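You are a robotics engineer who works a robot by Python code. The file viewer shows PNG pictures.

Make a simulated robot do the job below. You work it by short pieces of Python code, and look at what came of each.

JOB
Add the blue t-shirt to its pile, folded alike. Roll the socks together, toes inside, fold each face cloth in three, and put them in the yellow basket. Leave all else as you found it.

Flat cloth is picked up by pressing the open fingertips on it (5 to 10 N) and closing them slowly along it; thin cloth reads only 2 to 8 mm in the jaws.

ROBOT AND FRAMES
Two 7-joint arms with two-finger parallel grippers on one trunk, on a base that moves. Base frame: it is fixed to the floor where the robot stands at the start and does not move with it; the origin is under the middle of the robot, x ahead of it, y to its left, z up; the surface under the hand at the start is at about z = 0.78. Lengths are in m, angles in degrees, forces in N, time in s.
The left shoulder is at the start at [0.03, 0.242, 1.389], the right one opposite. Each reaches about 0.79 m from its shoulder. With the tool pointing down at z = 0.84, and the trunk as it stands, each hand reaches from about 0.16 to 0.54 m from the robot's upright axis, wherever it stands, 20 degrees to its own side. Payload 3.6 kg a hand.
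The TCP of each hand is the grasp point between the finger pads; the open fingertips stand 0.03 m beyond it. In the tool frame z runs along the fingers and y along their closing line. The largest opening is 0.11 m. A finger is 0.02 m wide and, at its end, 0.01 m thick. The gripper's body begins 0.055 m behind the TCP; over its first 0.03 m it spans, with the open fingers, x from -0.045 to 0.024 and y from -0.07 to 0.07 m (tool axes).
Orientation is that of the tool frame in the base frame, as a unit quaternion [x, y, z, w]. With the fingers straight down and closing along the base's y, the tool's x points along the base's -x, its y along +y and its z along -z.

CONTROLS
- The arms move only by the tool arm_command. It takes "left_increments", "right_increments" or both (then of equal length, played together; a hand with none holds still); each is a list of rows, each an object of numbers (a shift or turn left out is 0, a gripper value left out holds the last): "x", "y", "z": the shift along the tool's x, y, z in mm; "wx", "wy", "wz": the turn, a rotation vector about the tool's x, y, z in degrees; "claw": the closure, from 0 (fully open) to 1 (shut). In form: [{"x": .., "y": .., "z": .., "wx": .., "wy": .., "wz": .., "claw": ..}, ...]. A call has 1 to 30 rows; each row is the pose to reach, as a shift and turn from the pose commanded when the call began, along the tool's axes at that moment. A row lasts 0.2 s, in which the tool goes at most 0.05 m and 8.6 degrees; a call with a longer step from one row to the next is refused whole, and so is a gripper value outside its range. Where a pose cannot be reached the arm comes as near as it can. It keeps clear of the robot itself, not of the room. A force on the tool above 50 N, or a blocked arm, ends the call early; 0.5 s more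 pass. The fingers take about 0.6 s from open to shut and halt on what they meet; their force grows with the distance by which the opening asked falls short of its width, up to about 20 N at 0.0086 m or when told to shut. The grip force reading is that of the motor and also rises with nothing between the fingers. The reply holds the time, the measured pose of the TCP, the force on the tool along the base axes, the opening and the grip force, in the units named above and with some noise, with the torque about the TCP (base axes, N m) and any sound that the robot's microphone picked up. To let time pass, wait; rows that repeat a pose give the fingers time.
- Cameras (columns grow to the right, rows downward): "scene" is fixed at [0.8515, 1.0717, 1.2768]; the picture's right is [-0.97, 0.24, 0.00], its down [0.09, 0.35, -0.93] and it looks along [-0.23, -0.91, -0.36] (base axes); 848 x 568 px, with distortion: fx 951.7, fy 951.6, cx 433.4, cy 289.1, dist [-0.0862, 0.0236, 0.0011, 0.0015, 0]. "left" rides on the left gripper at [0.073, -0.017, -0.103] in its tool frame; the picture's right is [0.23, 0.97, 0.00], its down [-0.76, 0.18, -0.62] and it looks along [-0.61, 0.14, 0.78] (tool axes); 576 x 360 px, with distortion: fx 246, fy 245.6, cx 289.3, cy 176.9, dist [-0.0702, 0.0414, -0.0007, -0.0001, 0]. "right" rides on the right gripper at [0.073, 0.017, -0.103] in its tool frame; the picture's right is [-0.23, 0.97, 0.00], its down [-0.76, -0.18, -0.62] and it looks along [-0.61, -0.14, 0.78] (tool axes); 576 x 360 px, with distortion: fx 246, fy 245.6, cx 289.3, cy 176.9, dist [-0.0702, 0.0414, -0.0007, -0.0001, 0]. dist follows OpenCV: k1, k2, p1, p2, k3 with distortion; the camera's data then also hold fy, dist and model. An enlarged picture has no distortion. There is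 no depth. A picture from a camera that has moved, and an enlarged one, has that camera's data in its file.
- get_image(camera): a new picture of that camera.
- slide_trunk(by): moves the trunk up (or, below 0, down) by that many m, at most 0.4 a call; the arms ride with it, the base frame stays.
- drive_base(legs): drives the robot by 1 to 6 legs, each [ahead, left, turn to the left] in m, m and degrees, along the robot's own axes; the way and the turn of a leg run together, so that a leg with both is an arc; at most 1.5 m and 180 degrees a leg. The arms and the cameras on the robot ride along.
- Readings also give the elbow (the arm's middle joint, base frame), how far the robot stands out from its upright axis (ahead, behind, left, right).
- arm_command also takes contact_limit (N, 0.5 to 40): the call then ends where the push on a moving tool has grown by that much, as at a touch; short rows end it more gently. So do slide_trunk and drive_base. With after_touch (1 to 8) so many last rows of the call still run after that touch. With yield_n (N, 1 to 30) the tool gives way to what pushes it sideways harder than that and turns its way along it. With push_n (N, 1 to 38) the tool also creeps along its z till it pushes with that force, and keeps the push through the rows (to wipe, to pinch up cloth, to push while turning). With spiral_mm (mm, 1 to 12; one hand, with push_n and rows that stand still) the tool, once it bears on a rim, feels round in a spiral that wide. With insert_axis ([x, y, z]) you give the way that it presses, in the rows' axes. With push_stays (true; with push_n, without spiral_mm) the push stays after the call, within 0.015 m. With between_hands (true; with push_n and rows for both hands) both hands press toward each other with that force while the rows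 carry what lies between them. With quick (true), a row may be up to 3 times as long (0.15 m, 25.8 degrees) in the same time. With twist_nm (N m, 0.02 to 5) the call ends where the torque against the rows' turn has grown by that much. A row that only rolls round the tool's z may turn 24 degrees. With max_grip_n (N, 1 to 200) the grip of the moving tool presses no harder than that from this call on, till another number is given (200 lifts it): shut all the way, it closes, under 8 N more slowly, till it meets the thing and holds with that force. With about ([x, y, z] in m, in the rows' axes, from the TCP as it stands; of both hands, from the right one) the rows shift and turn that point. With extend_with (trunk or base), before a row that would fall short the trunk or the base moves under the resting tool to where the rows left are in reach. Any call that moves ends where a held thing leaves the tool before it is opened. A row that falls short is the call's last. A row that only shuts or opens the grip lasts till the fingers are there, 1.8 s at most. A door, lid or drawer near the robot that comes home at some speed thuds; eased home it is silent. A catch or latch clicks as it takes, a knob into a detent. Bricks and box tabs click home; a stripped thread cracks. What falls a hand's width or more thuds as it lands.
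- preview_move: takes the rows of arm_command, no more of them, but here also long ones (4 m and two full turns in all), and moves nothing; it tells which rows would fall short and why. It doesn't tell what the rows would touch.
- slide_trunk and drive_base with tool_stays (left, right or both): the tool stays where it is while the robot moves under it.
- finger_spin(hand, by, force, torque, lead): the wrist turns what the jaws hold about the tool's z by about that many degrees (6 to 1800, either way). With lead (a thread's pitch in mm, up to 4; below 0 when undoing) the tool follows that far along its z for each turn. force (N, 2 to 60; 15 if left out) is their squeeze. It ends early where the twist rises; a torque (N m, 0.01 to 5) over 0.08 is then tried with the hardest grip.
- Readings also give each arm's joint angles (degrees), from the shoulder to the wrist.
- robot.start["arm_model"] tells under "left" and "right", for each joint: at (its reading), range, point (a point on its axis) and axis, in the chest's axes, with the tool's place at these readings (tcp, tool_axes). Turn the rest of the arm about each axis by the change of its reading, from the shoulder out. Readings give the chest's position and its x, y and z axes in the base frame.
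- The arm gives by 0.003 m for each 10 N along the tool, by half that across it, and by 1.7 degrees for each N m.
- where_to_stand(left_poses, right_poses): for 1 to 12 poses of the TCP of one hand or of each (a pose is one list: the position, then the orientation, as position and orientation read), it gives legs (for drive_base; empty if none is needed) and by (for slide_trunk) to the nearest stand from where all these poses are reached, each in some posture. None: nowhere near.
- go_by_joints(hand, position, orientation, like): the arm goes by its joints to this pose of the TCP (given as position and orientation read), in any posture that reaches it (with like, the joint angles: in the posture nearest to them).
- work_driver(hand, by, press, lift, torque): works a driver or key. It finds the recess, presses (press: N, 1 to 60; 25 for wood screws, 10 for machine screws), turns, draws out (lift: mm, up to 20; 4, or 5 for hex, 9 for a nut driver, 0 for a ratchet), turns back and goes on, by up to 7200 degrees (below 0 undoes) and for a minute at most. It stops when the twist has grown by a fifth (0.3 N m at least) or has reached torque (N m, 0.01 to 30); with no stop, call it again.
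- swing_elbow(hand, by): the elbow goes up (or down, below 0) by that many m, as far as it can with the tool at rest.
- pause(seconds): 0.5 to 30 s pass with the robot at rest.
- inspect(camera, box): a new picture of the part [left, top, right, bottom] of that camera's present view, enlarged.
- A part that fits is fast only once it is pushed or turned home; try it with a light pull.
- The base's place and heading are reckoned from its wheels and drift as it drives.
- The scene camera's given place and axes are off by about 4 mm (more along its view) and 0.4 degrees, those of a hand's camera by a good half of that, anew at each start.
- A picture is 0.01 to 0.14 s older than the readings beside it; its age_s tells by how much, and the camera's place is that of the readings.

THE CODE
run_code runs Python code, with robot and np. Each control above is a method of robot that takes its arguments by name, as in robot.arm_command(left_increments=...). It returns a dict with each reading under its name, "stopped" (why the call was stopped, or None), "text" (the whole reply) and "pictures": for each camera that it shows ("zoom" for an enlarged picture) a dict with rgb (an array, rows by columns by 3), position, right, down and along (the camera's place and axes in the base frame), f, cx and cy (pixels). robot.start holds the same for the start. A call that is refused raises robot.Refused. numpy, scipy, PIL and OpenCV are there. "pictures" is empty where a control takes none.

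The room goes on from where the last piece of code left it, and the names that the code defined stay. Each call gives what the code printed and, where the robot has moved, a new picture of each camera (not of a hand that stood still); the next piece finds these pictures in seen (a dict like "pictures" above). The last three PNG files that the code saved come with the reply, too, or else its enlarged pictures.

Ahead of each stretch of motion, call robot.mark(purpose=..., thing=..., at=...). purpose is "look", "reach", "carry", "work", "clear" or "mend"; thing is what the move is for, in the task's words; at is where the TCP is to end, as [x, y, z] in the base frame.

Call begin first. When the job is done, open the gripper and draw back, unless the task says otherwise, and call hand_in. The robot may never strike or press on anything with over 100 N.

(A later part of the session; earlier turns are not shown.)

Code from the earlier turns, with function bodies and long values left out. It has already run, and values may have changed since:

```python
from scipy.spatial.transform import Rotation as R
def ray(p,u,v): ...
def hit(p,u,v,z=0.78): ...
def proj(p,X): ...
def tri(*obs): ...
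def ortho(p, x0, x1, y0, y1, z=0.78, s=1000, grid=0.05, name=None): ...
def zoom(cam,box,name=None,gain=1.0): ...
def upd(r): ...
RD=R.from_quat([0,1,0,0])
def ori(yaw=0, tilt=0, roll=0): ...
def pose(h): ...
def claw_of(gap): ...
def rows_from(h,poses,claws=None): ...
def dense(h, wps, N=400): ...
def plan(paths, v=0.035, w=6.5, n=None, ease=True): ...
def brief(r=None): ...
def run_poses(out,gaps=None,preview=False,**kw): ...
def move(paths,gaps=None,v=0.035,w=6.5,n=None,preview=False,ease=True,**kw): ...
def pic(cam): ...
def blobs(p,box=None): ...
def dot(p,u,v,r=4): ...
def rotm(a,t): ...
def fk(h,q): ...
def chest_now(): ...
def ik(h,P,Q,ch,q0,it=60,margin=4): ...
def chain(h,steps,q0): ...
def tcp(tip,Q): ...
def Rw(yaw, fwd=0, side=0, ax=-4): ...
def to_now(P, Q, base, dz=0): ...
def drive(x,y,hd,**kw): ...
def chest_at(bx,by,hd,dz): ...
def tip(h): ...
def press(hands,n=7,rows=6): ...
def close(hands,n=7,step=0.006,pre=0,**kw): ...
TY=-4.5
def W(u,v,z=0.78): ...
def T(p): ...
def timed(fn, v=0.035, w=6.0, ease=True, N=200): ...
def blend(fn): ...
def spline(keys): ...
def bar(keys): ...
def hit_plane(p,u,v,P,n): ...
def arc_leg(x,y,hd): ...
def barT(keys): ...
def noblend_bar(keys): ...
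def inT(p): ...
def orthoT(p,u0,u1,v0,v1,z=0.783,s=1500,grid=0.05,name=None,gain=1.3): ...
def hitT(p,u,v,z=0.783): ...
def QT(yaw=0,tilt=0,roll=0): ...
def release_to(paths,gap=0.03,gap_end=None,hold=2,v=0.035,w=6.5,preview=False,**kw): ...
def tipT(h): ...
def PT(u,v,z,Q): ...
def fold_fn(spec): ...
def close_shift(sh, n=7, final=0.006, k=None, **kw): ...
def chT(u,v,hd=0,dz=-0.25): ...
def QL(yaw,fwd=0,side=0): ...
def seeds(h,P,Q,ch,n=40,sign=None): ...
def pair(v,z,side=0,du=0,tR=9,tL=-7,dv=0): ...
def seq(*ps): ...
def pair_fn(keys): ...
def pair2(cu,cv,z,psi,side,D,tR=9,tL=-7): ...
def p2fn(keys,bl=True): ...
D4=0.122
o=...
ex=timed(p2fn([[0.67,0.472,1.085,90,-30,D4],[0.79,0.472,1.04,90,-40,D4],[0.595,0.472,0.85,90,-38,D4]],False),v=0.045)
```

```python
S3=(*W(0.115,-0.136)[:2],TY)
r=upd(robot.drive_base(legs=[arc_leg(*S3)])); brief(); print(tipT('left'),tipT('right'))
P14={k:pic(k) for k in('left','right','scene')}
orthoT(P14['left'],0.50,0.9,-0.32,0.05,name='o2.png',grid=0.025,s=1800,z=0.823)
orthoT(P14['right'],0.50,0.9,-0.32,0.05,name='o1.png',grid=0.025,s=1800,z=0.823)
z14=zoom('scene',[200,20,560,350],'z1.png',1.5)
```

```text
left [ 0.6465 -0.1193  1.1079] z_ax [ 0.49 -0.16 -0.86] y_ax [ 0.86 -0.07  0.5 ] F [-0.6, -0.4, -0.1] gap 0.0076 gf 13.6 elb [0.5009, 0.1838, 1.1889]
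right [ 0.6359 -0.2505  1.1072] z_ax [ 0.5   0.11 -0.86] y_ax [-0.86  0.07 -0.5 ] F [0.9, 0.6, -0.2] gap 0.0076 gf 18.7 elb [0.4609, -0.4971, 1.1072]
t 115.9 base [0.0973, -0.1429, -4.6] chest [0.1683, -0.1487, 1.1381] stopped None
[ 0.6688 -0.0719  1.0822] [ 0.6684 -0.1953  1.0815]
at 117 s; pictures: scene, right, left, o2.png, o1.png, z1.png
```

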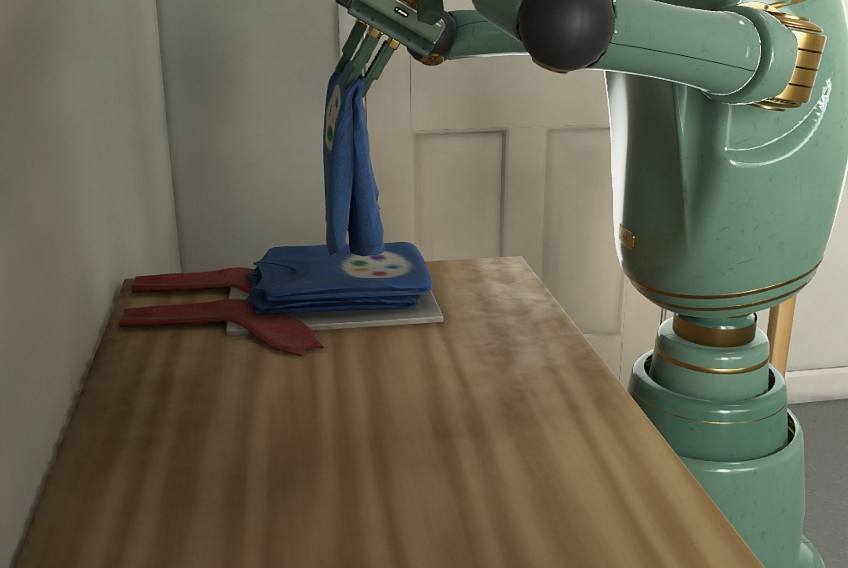

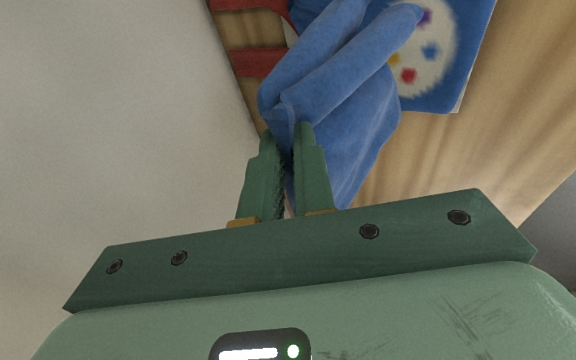

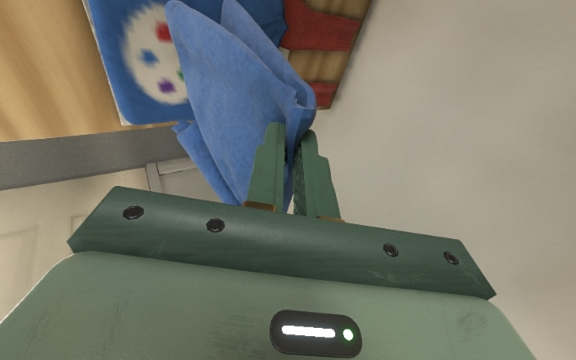

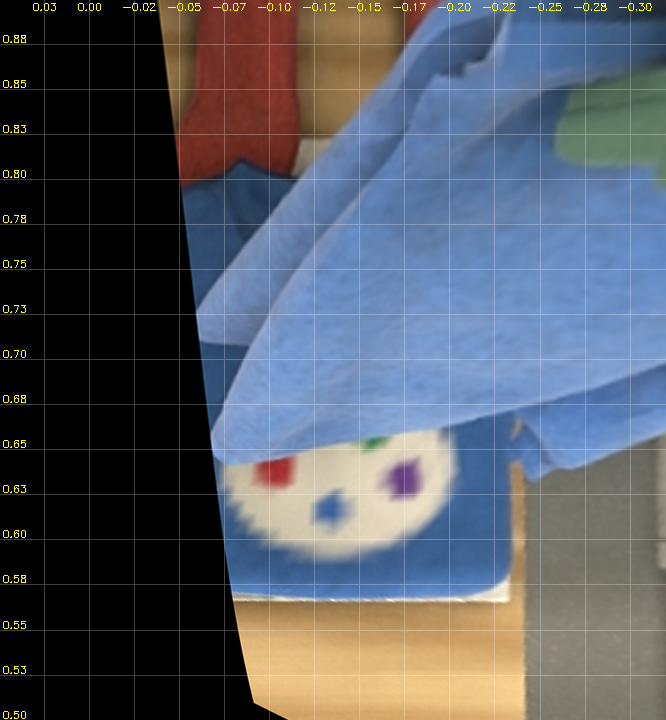

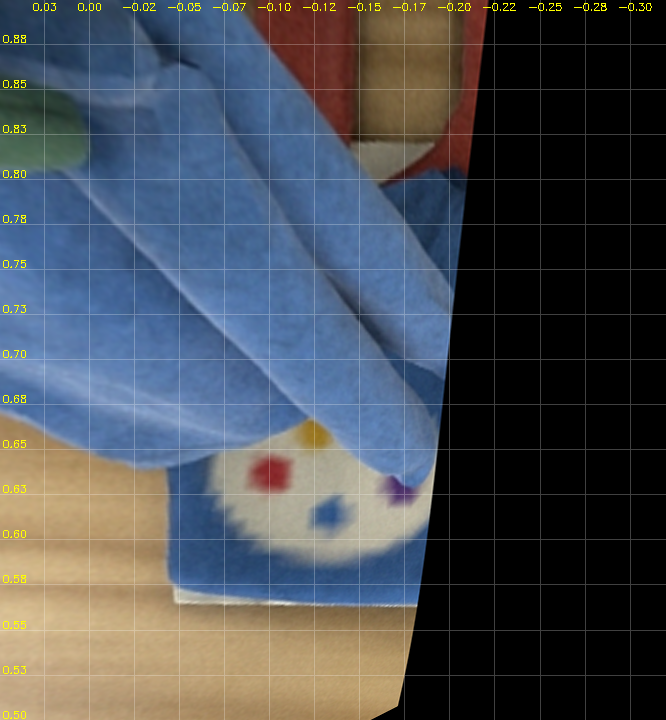

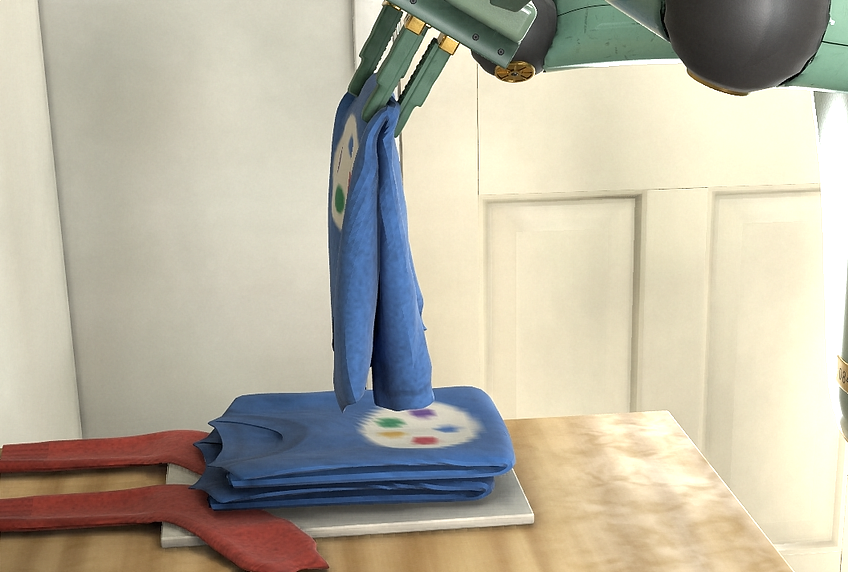

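```python
print(T(hit_plane(z14,403,410,W(0,-0.05),W(0,1,0))),T(hit_plane(z14,345,412,W(0,-0.07),W(0,1,0))))
VP=-0.138
o1=timed(p2fn([[0.669,-0.134,1.082,90,-30,D4],[0.79,VP,1.075,90,-40,D4],[0.862,VP,1.042,90,-45,D4]]),v=0.026)
o2=timed(p2fn([[0.862,VP,1.042,90,-45,D4],[0.785,VP,0.998,90,-44,D4],[0.69,VP,0.922,90,-42,D4],[0.603,VP,0.847,90,-40,D4]],False),v=0.022)
r=run_poses({h:o1[h]+o2[h] for h in o1},preview=True)
if 'every row' in r['text']:
    r=run_poses(o1); a=zoom('scene',[100,60,460,360],'z1.png',1.5)
    r=run_poses(o2); brief(); print(tipT('left'),tipT('right'))
    a=zoom('scene',[200,150,500,350],'z2.png',1.5)
```

```text
[ 0.6536 -0.05    0.8696] [ 0.697  -0.07    0.8636]
27 rows; every row is in reach
left [ 0.5752 -0.1196  0.8698] z_ax [ 0.63 -0.18 -0.76] y_ax [ 0.76 -0.06  0.65] F [0.1, -0.2, 0.7] gap 0.0076 gf 13.2 elb [0.4707, 0.203, 1.0088]
right [ 0.567  -0.2487  0.8687] z_ax [ 0.65  0.1  -0.76] y_ax [-0.76  0.06 -0.64] F [1.6, 0.1, 0.6] gap 0.0078 gf 18.3 elb [0.3371, -0.5131, 0.9011]
t 124.4 base [0.0974, -0.1425, -4.6] chest [0.1681, -0.1478, 1.1383] stopped None
[ 0.6021 -0.0779  0.8471] [ 0.6039 -0.1989  0.846 ]
at 125 s; pictures: scene, right, left, z1.png, z2.png
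```

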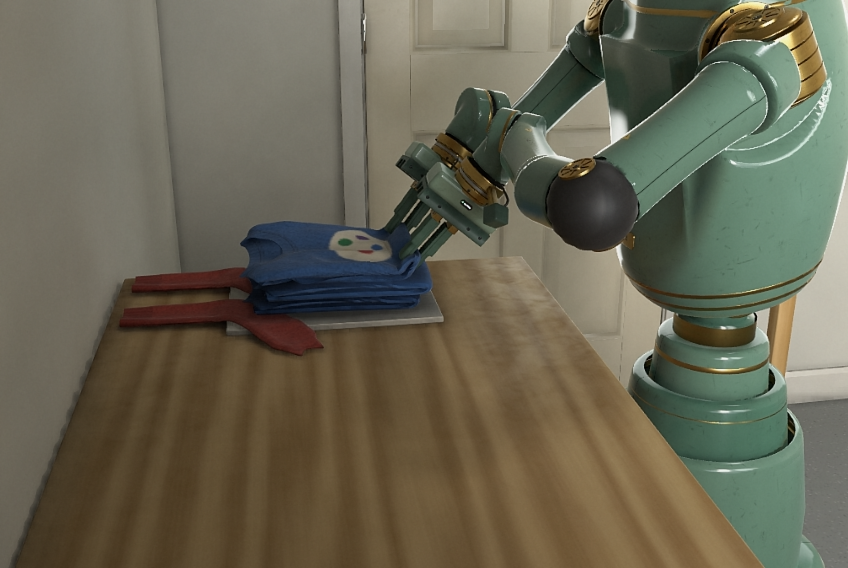

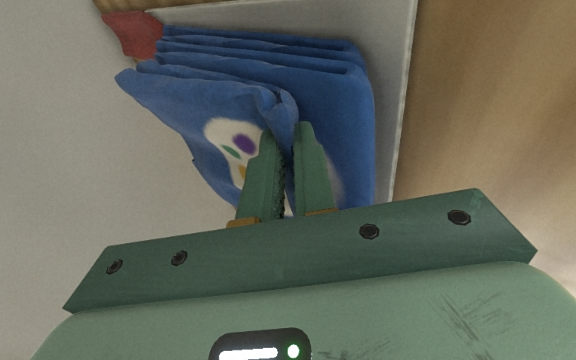

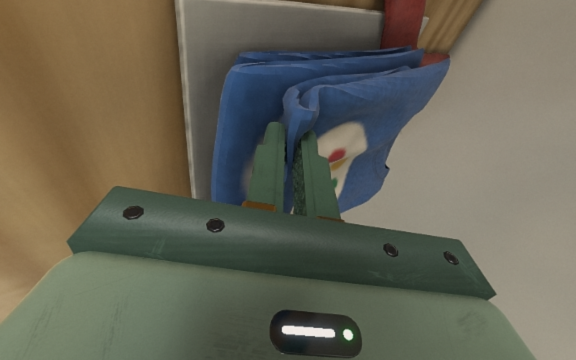

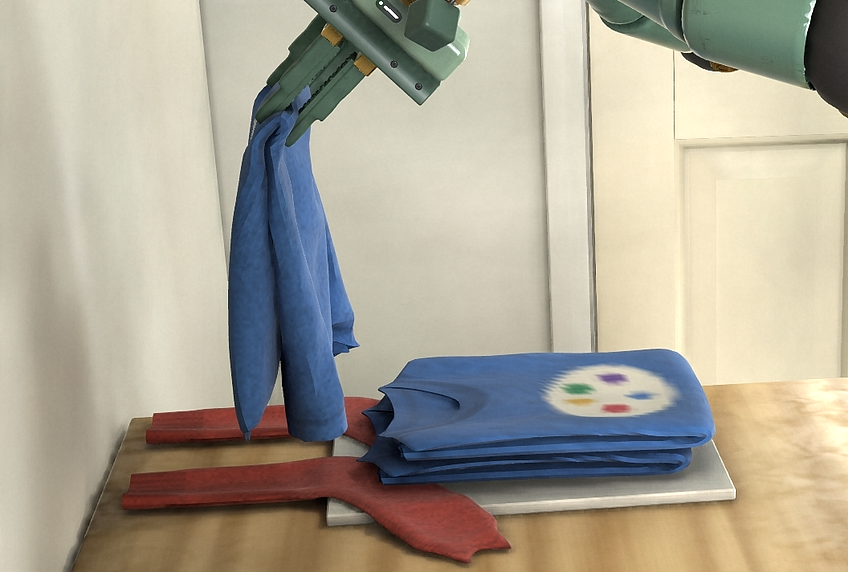

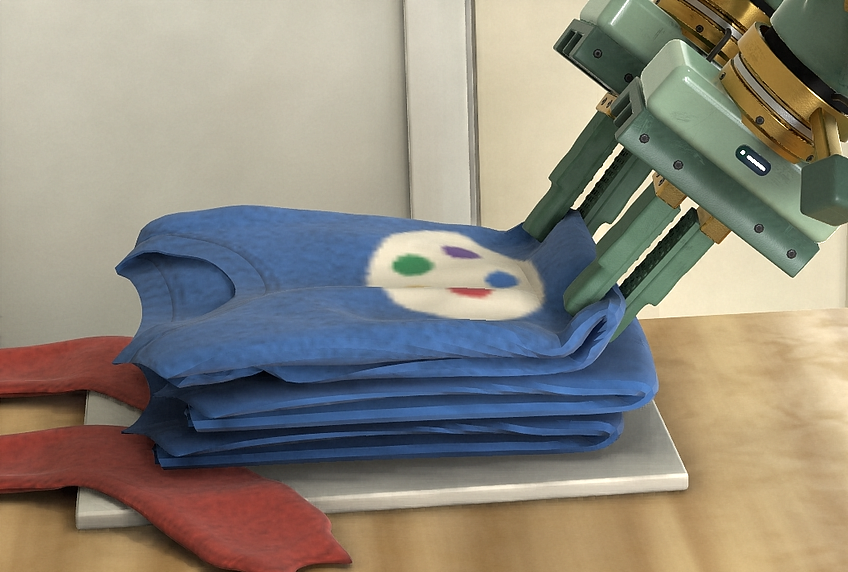

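```python
o=timed(p2fn([[0.603,VP,0.8465,90,-40,D4],[0.595,VP,0.846,90,-40,D4+0.004]]),v=0.006,ease=False)
k0=len(o['left'])
o2=timed(p2fn([[0.595,VP,0.848,90,-40,D4+0.004],[0.572,VP,0.866,90,-38,D4+0.006],[0.565,VP,0.92,90,-28,D4+0.03],[0.60,VP,0.99,90,-15,0.2]],False),v=0.03)
oo={h:o[h]+[o[h][-1]]*2+o2[h] for h in o}; n=len(oo['left'])
G={h:[None]*k0+[0.028]*(n-k0) for h in o}
r=run_poses(oo,preview=True)
if 'every row' in r['text']:
    robot.mark(purpose='clear',thing='blue t-shirt',at=[float(a) for a in oo['left'][-1][0]])
    r=run_poses(oo,G); brief()
    a=zoom('scene',[220,190,460,350],'z2.png',1.5)
    P15={k:pic(k) for k in('left','right','scene')}
    orthoT(P15['left'],0.50,1.02,-0.32,0.1,name='o2.png',grid=0.025,s=1500,z=0.85)
    orthoT(P15['right'],0.50,1.02,-0.32,0.1,name='o1.png',grid=0.025,s=1500,z=0.85)
```

```text
12 rows; every row is in reach
left [ 0.5886 -0.0809  1.0187] z_ax [ 0.24 -0.14 -0.96] y_ax [ 0.97 -0.07  0.25] F [-0.3, -0.1, 0.2] gap 0.0276 gf 0.0 elb [0.492, 0.2208, 1.1251]
right [ 0.5709 -0.2884  1.0194] z_ax [ 0.27  0.14 -0.95] y_ax [-0.96  0.07 -0.27] F [-0.1, -0.2, 0.0] gap 0.0278 gf 0.0 elb [0.4271, -0.547, 1.0549]
t 127.9 base [0.0974, -0.1425, -4.6] chest [0.1681, -0.1479, 1.1385] stopped None
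at 128 s; pictures: scene, right, left, z2.png, o2.png, o1.png
```

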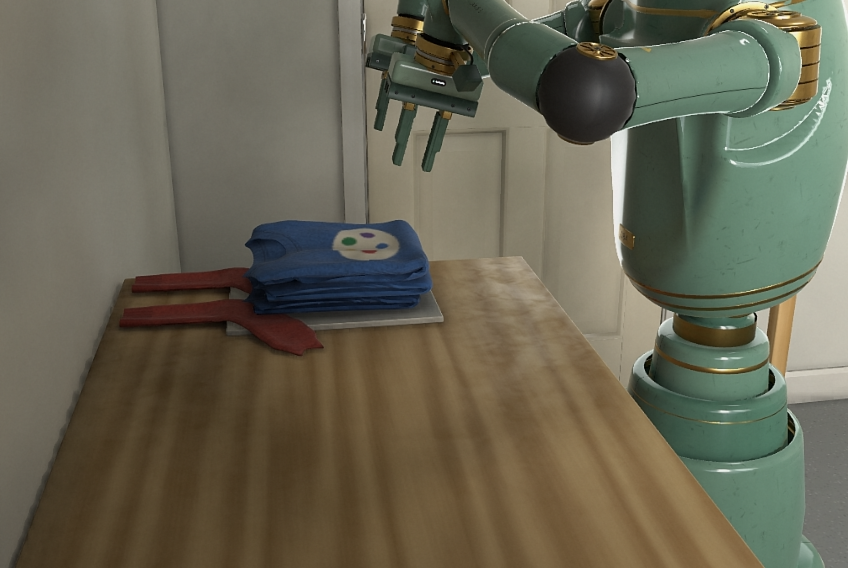

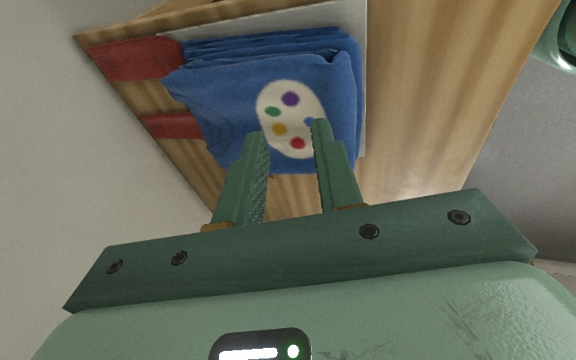

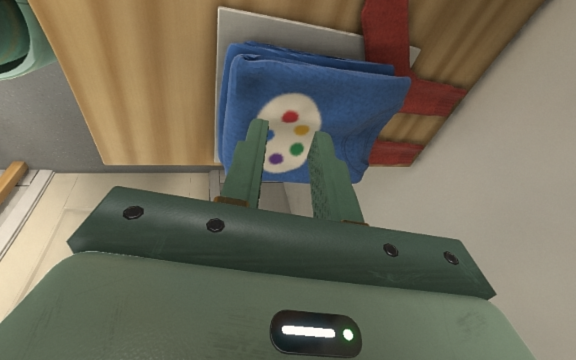

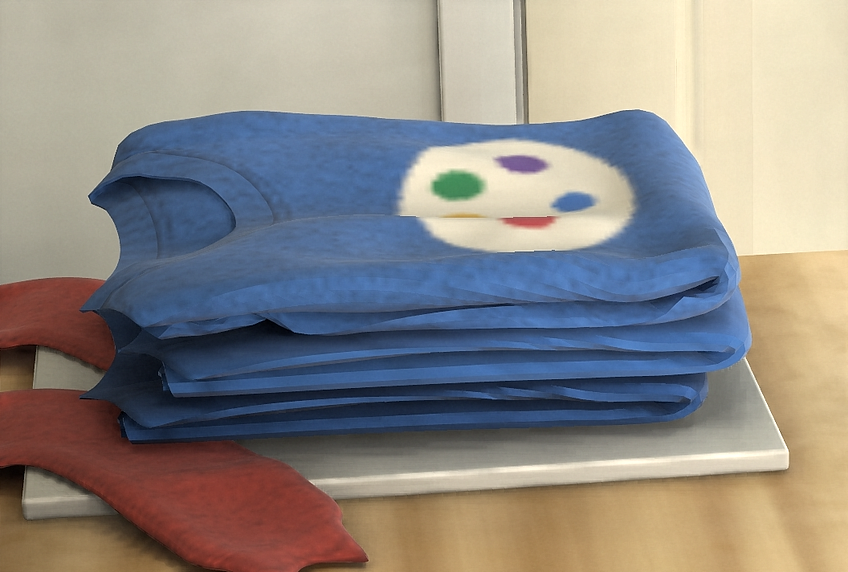

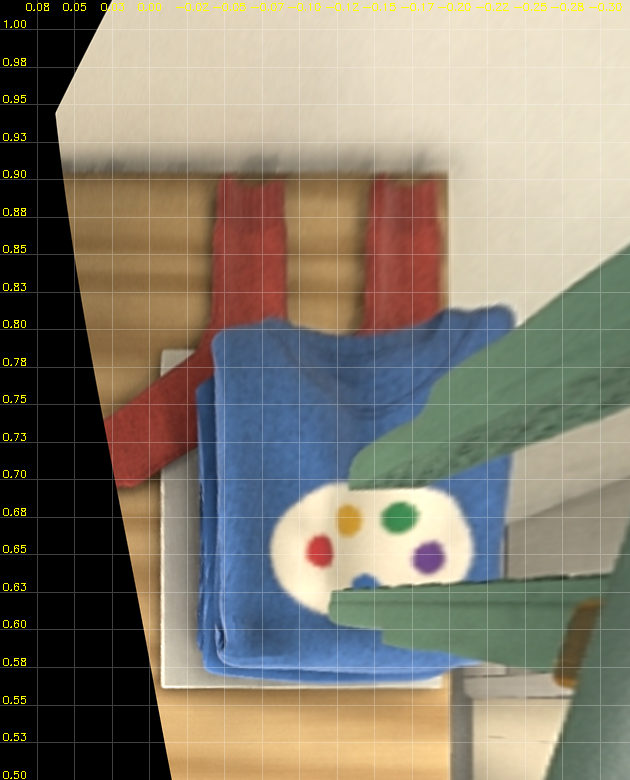

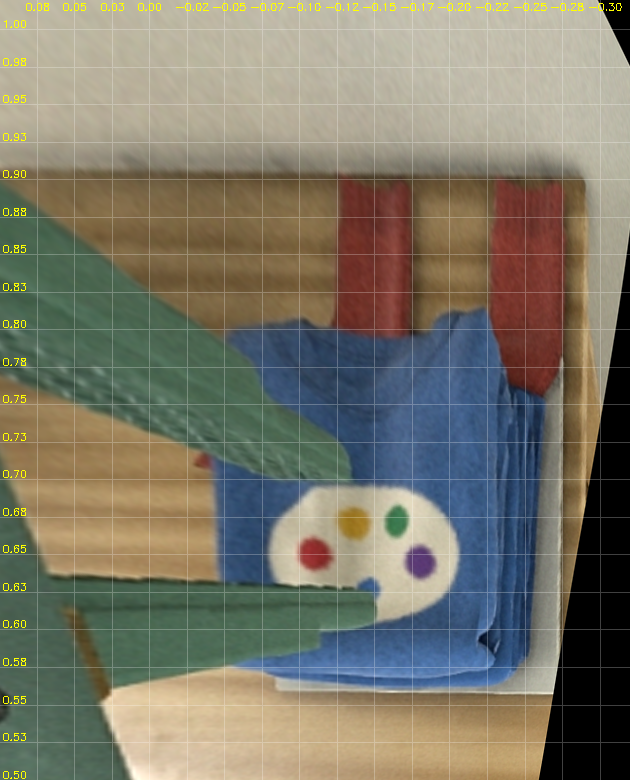

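```python
orthoT(P15['left'],0.68,1.03,-0.32,0.12,name='o2.png',grid=0.025,s=1800,z=0.787)
orthoT(P15['right'],0.68,1.03,-0.32,0.12,name='o1.png',grid=0.025,s=1800,z=0.787)
S4=(*W(0.17,0.02)[:2],TY+35)
pre={'right':[to_now(*PT(0.90,-0.11,0.93,QT(0,16)),S4)],'left':[to_now(*PT(0.42,0.42,0.98,QT(-30,10)),S4)]}
print(T(pre['right'][0][0]),T(pre['left'][0][0]))
r=move(pre,preview=True,w=7.5)
c4=chT(0.17,0.02,35)
chain('right',[('s1',*PT(0.953,-0.11,0.783,QT(0,16)),c4),('s2',*PT(0.953,-0.235,0.783,QT(0,16)),c4),('out',*PT(0.94,-0.33,0.88,QT(0,25)),c4),('up',*PT(0.88,-0.28,1.16,QT(0,40)),c4),('over',*PT(0.56,0.2,1.08,QT(0,25)),c4),('lay',*PT(0.80,0.2,0.79,QT(0,16)),c4)],[70,20,-70,100,110,-120,130])
```

```text
[ 0.624  -0.6558  0.9588] [0.5406 0.0538 1.0095]
19 rows; every row is in reach
right s1 err 0.000 0.0 [ 55.  58. -43.  68.  84. -88.  63.] elb [ 0.62 -0.3   1.02] wr [ 0.88 -0.18  0.99]
right s2 err 0.000 0.0 [ 46.  70. -39.  63.  92. -78.  45.] elb [ 0.59 -0.36  1.05] wr [ 0.87 -0.3   0.99]
right out err 0.000 0.0 [ 30.  97. -39.  75. 108. -57.  34.] elb [ 0.54 -0.42  1.16] wr [ 0.82 -0.4   1.08]
right up err 0.000 0.0 [ 38. 133. -32.  99. 125. -58.  44.] elb [ 0.43 -0.4   1.33] wr [ 0.71 -0.34  1.33]
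right over err 0.061 12.1 [ -48.  143.   88.  131.  133. -112.  168.] elb [ 0.65 -0.18  1.27] wr [0.51 0.07 1.27]
right lay err 0.059 11.1 [-62. 143.  45.  97.  93. -52. 113.] elb [ 0.68 -0.17  1.19] wr [0.74 0.06 1.03]
at 128 s; pictures: scene, o2.png, o1.png
```

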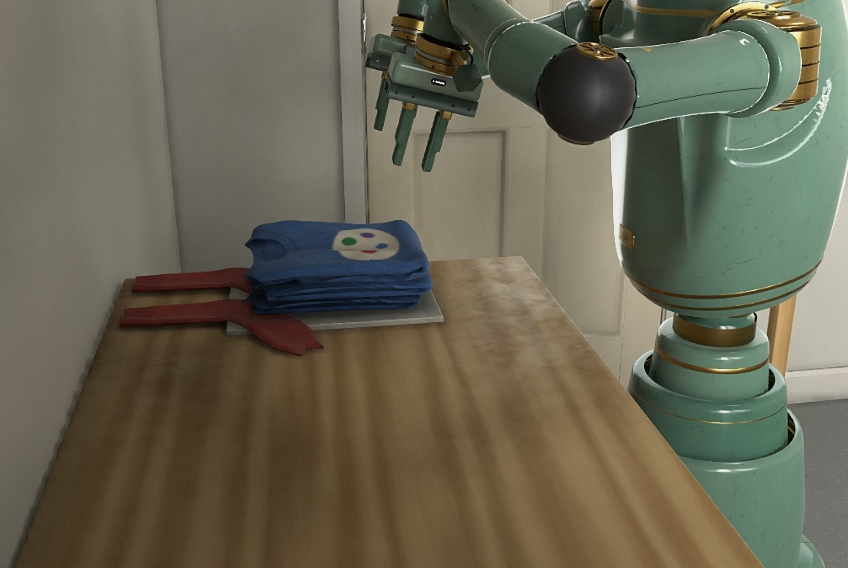

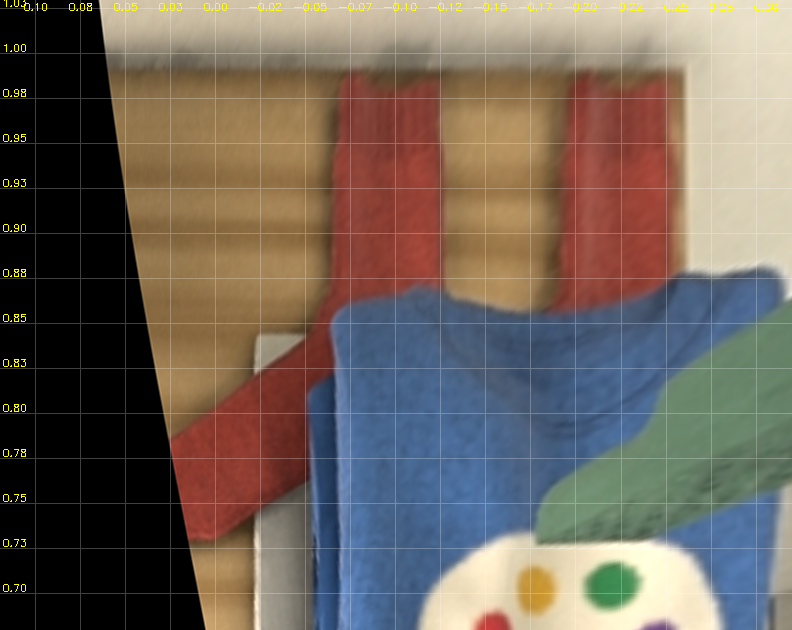

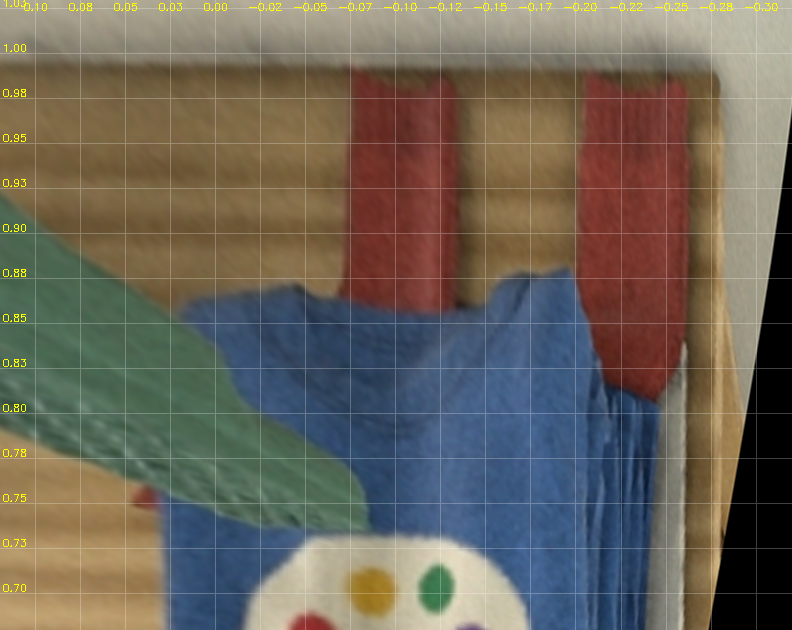

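```python
S4=(*W(0.17,0.04)[:2],TY+35)
robot.mark(purpose='reach',thing='socks',at=[float(a) for a in PT(0.95,-0.10,0.783,QT(0,16))[0]])
r=upd(robot.drive_base(legs=[arc_leg(*S4)])); brief(); print(tipT('left'),tipT('right'))
pa={'right':[PT(0.80,0.0,0.97,QT(45,12)),PT(0.925,-0.10,0.89,QT(0,16))]}
o=plan(pa,w=7.5); ex={'right':[PT(0.95,-0.10,0.783,QT(0,16))]}
r=run_poses({'right':o['right']+ex['right']},preview=True)
```

```text
left [0.5334 0.3674 1.0191] z_ax [ 0.28  0.02 -0.96] y_ax [0.82 0.51 0.25] F [-0.1, 0.0, 0.3] gap 0.0276 gf 0.0 elb [0.2781, 0.5541, 1.1261]
right [0.6407 0.1889 1.0193] z_ax [ 0.13  0.26 -0.95] y_ax [-0.82 -0.51 -0.26] F [0.2, -0.1, 0.0] gap 0.0278 gf 0.0 elb [0.6759, -0.106, 1.057]
t 130.4 base [0.1713, 0.0303, 31.2] chest [0.2323, 0.0661, 1.1383] stopped None
[0.5111 0.4095 0.9903] [0.6273 0.2468 0.9907]
20 rows; every row is in reach
at 130 s; pictures: scene, right, left
```

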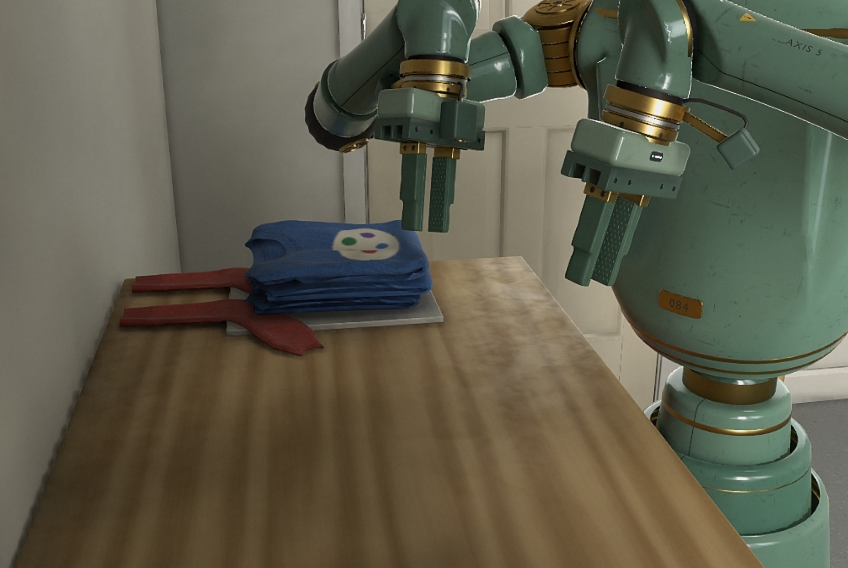

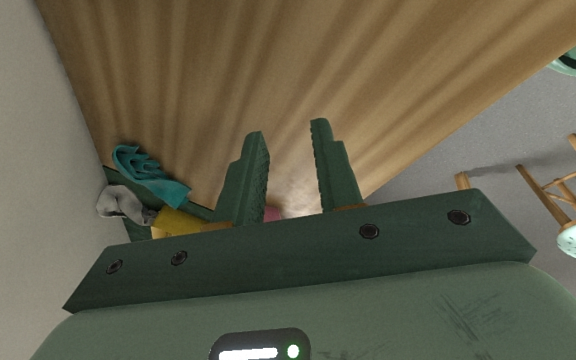

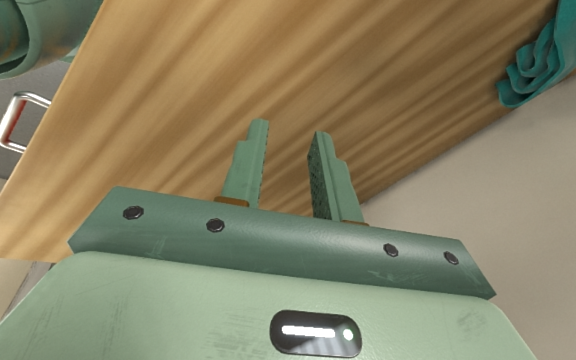

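```python
P16=dict(seen)
zg2=zoom('right',[85,135,215,240],'z1.png',1.8)
zst=zoom('right',[440,120,576,270],'z2.png',1.3)
print('stool feet',hitT(P16['right'],519,167,0),hitT(P16['right'],573,137,0),'leg',hitT(P16['right'],462,174,0))
r=run_poses(o,gaps={'right':0.036}); brief()
P17={'right':pic('right')}
orthoT(P17['right'],0.80,1.03,-0.32,0.05,name='o1.png',grid=0.025,s=2200,z=0.787)
```

```text
stool feet [-0.6657  0.6268  0.    ] [-0.6378  0.4004  0.    ] leg [-0.5015  0.8231  0.    ]
left [0.5336 0.3666 1.0191] z_ax [ 0.28  0.02 -0.96] y_ax [0.82 0.51 0.25] F [0.0, 0.0, 0.1] gap 0.0276 gf 0.1 elb [0.2781, 0.5541, 1.1261]
right [ 0.9068 -0.1718  0.9184] z_ax [ 0.27 -0.02 -0.96] y_ax [0.07 1.   0.  ] F [-0.5, 0.0, -0.2] gap 0.0367 gf 0.0 elb [0.6131, -0.3259, 1.0789]
t 135.3 base [0.1713, 0.0301, 31.2] chest [0.2321, 0.0653, 1.1387] stopped None
at 135 s; pictures: scene, right, z1.png, z2.png, o1.png
```

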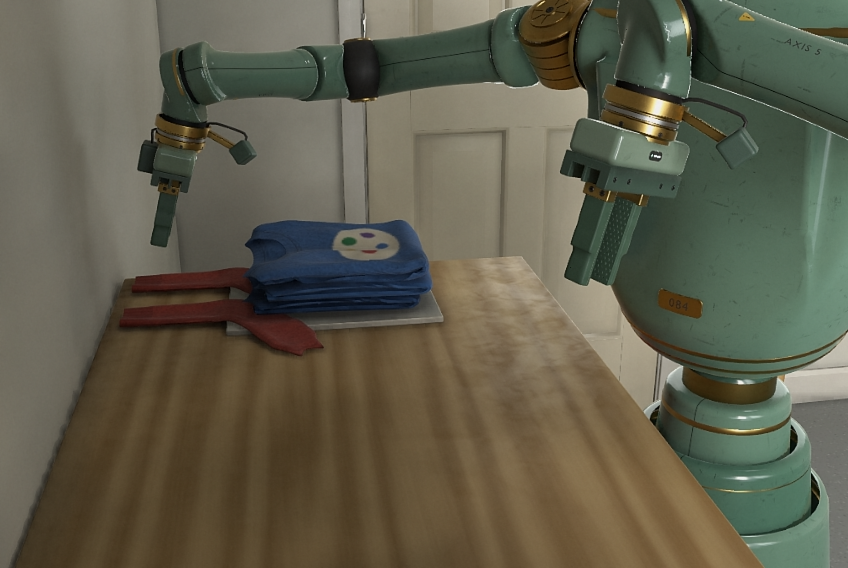

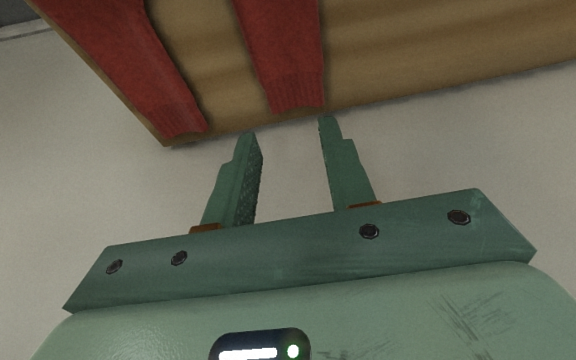

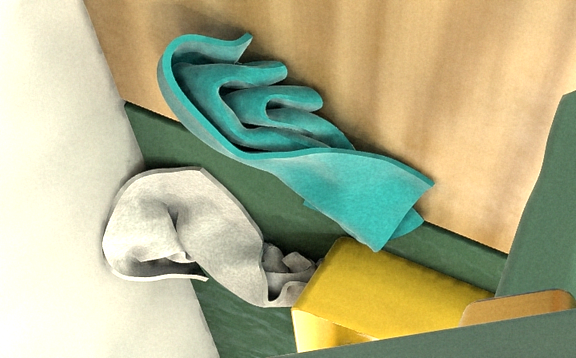

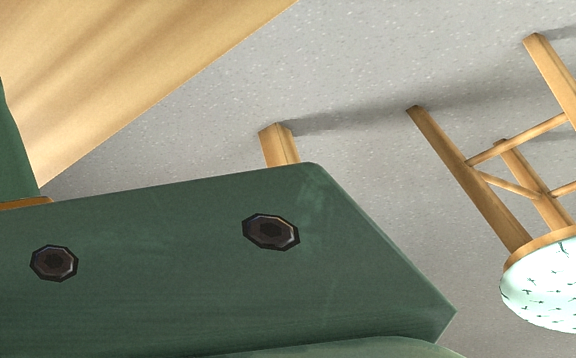

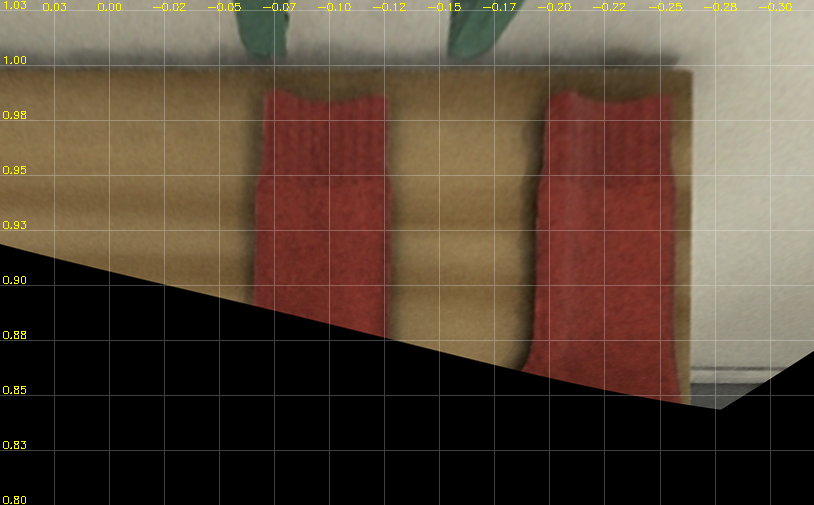

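```python
QS=QT(0,14)
r=move({'right':[PT(0.945,-0.098,0.83,QS),PT(0.952,-0.098,0.797,QS)]},v=0.025)
r=press(['right'],n=6,rows=8); brief()
r=close_shift({'right':0},n=6,final=0.008); brief(); print(tipT('right'))
a=zoom('right',[190,20,390,190],'z1.png',1.8); b=zoom('scene',[100,230,350,370],'z2.png',1.8)
```

```text
left [0.5329 0.3664 1.0193] z_ax [ 0.28  0.02 -0.96] y_ax [0.82 0.51 0.25] F [0.0, 0.0, 0.1] gap 0.0276 gf 0.0 elb [0.2781, 0.5541, 1.1261]
right [ 0.9373 -0.1723  0.8122] z_ax [ 0.24 -0.02 -0.97] y_ax [0.08 1.   0.  ] F [-1.4, -0.8, 4.9] gap 0.0358 gf 0.4 elb [0.6271, -0.2838, 1.032]
t 138.7 base [0.1713, 0.0301, 31.2] chest [0.2314, 0.0653, 1.1389] stopped None
left [0.5329 0.3665 1.0193] z_ax [ 0.28  0.02 -0.96] y_ax [0.82 0.51 0.25] F [-0.2, -0.3, 0.0] gap 0.0276 gf 0.1 elb [0.2781, 0.5541, 1.1261]
right [ 0.9379 -0.1722  0.8124] z_ax [ 0.25 -0.02 -0.97] y_ax [0.08 1.   0.  ] F [-0.4, 0.0, 5.0] gap 0.0043 gf 3.2 elb [0.6278, -0.2838, 1.0317]
t 146.8 base [0.1713, 0.0301, 31.2] chest [0.2314, 0.0654, 1.1388] stopped None
[ 0.956  -0.0981  0.7833]
at 147 s; pictures: scene, right, z1.png, z2.png
```

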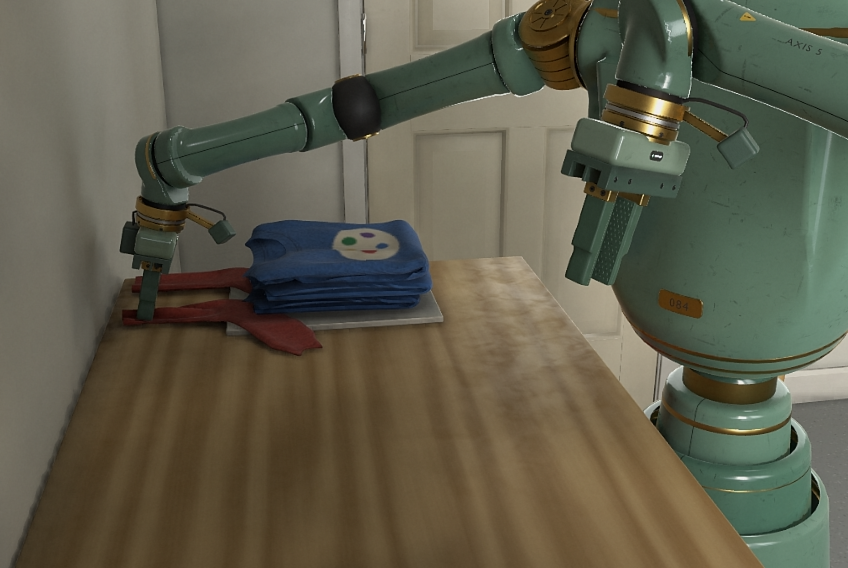

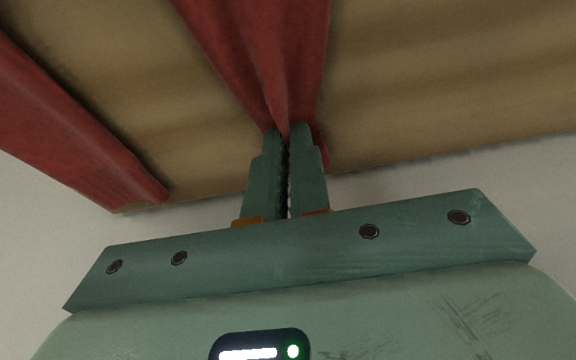

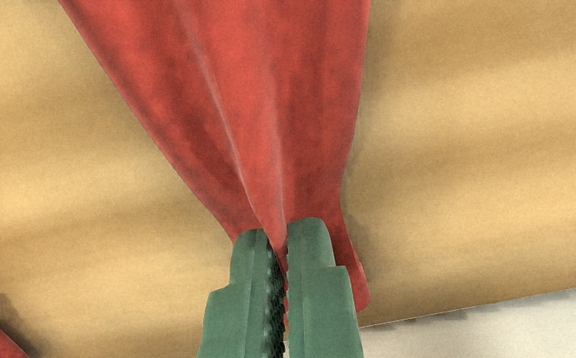

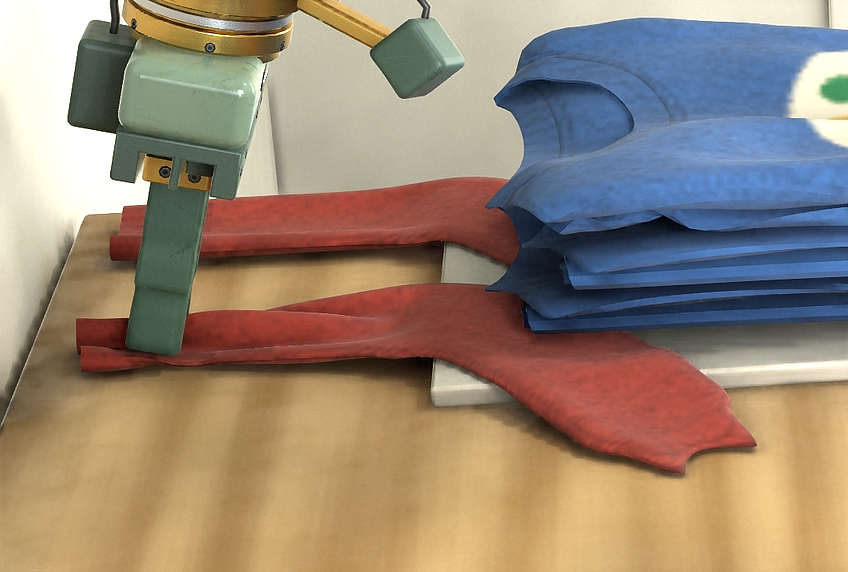

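```python
robot.mark(purpose='carry',thing='socks',at=[float(a) for a in PT(0.80,0.16,0.79,QS)[0]])
r=move({'right':[PT(0.957,-0.07,0.825,QS),PT(0.955,0.03,0.88,QS)]},v=0.02); brief()
b=zoom('scene',[100,170,460,400],'z2.png',1.8)
```

```text
left [0.5334 0.3663 1.0192] z_ax [ 0.28  0.02 -0.96] y_ax [0.82 0.51 0.25] F [-0.2, -0.2, 0.2] gap 0.0276 gf 0.1 elb [0.2781, 0.5541, 1.1261]
right [ 0.9479 -0.0447  0.9063] z_ax [ 0.24 -0.02 -0.97] y_ax [ 0.08  1.   -0.  ] F [0.0, -0.3, -0.7] gap 0.004 gf 2.3 elb [0.6671, -0.205, 1.0531]
t 149.5 base [0.1713, 0.0301, 31.2] chest [0.2322, 0.0653, 1.1388] stopped None
at 150 s; pictures: scene, right, z2.png
```

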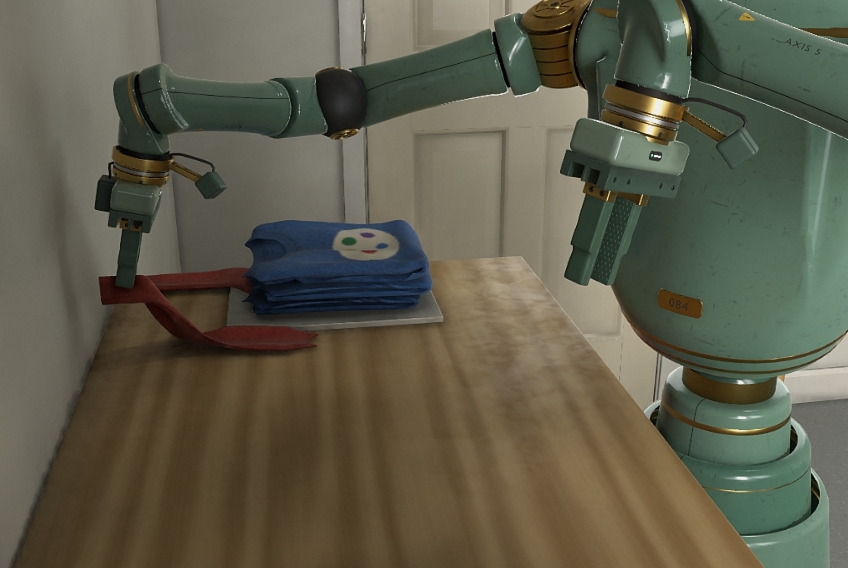

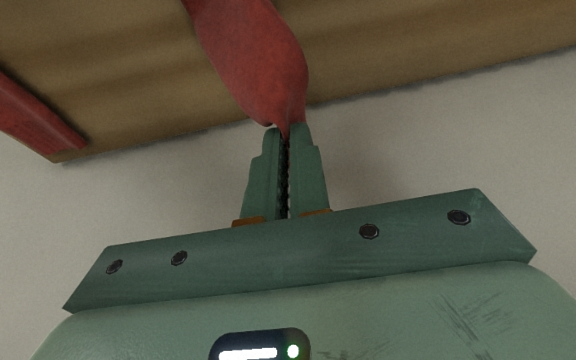

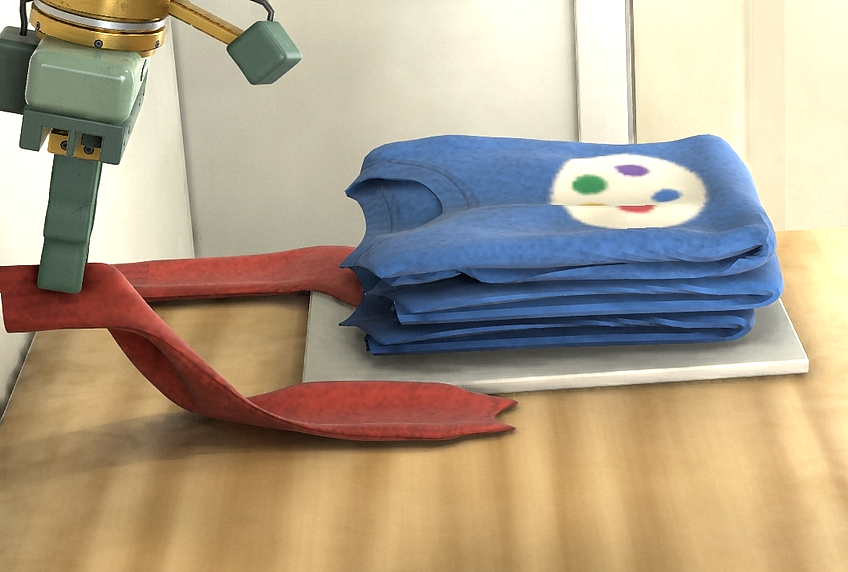

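```python
pa={'right':[PT(0.84,0.14,1.02,QT(-10,35)),PT(0.66,0.25,1.09,QT(-30,45))]}
r=move(pa,preview=True)
pb={'right':[PT(0.84,0.14,1.02,QT(-10,35)),PT(0.60,0.22,1.09,QT(-30,30))]}
r=move(pb,preview=True)
pc={'right':[PT(0.84,0.12,1.02,QT(-10,35)),PT(0.62,0.20,1.09,QT(-20,35))]}
r=move(pc,preview=True)
```

```text
15 rows; every row is in reach
16 rows; every row is in reach
15 rows; every row is in reach
at 150 s; pictures: scene
```

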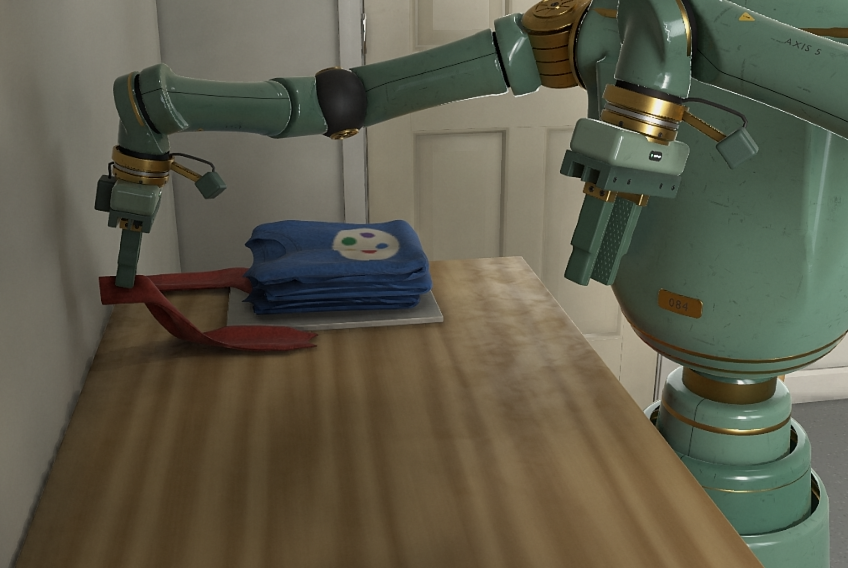

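```python
pa={'right':[PT(0.84,0.16,1.02,QT(-10,30)),PT(0.60,0.33,1.085,QT(-30,28))],'left':[PT(0.52,0.50,0.99,QT(-70,10)),PT(0.52,0.60,0.97,QT(-90,10))]}
o=plan(pa); ex=plan({'right':[PT(0.69,0.115,0.795,QT(-30,10))]})
r=run_poses({'right':o['right']+[PT(0.65,0.22,0.94,QT(-30,20)),PT(0.70,0.10,0.795,QT(-30,10))],'left':o['left']+[o['left'][-1]]*2},preview=True)
if 'every row' in r['text']:
    r=run_poses(o); brief()
    b=zoom('left',[100,0,480,200],'z2.png',1.4)
```

```text
20 rows; every row is in reach
left [0.5661 0.5629 0.9991] z_ax [-0.02 -0.17 -0.98] y_ax [ 1.   -0.08 -0.  ] F [-0.1, -0.2, -0.1] gap 0.0276 gf 0.1 elb [0.2951, 0.5432, 1.1088]
right [0.6117 0.289  1.1104] z_ax [ 0.39 -0.27 -0.88] y_ax [0.57 0.83 0.  ] F [0.0, -0.1, 0.0] gap 0.004 gf 2.1 elb [0.5461, 0.0519, 1.3209]
t 154.3 base [0.1713, 0.0301, 31.2] chest [0.2323, 0.0657, 1.1384] stopped None
at 155 s; pictures: scene, right, left, z2.png
```

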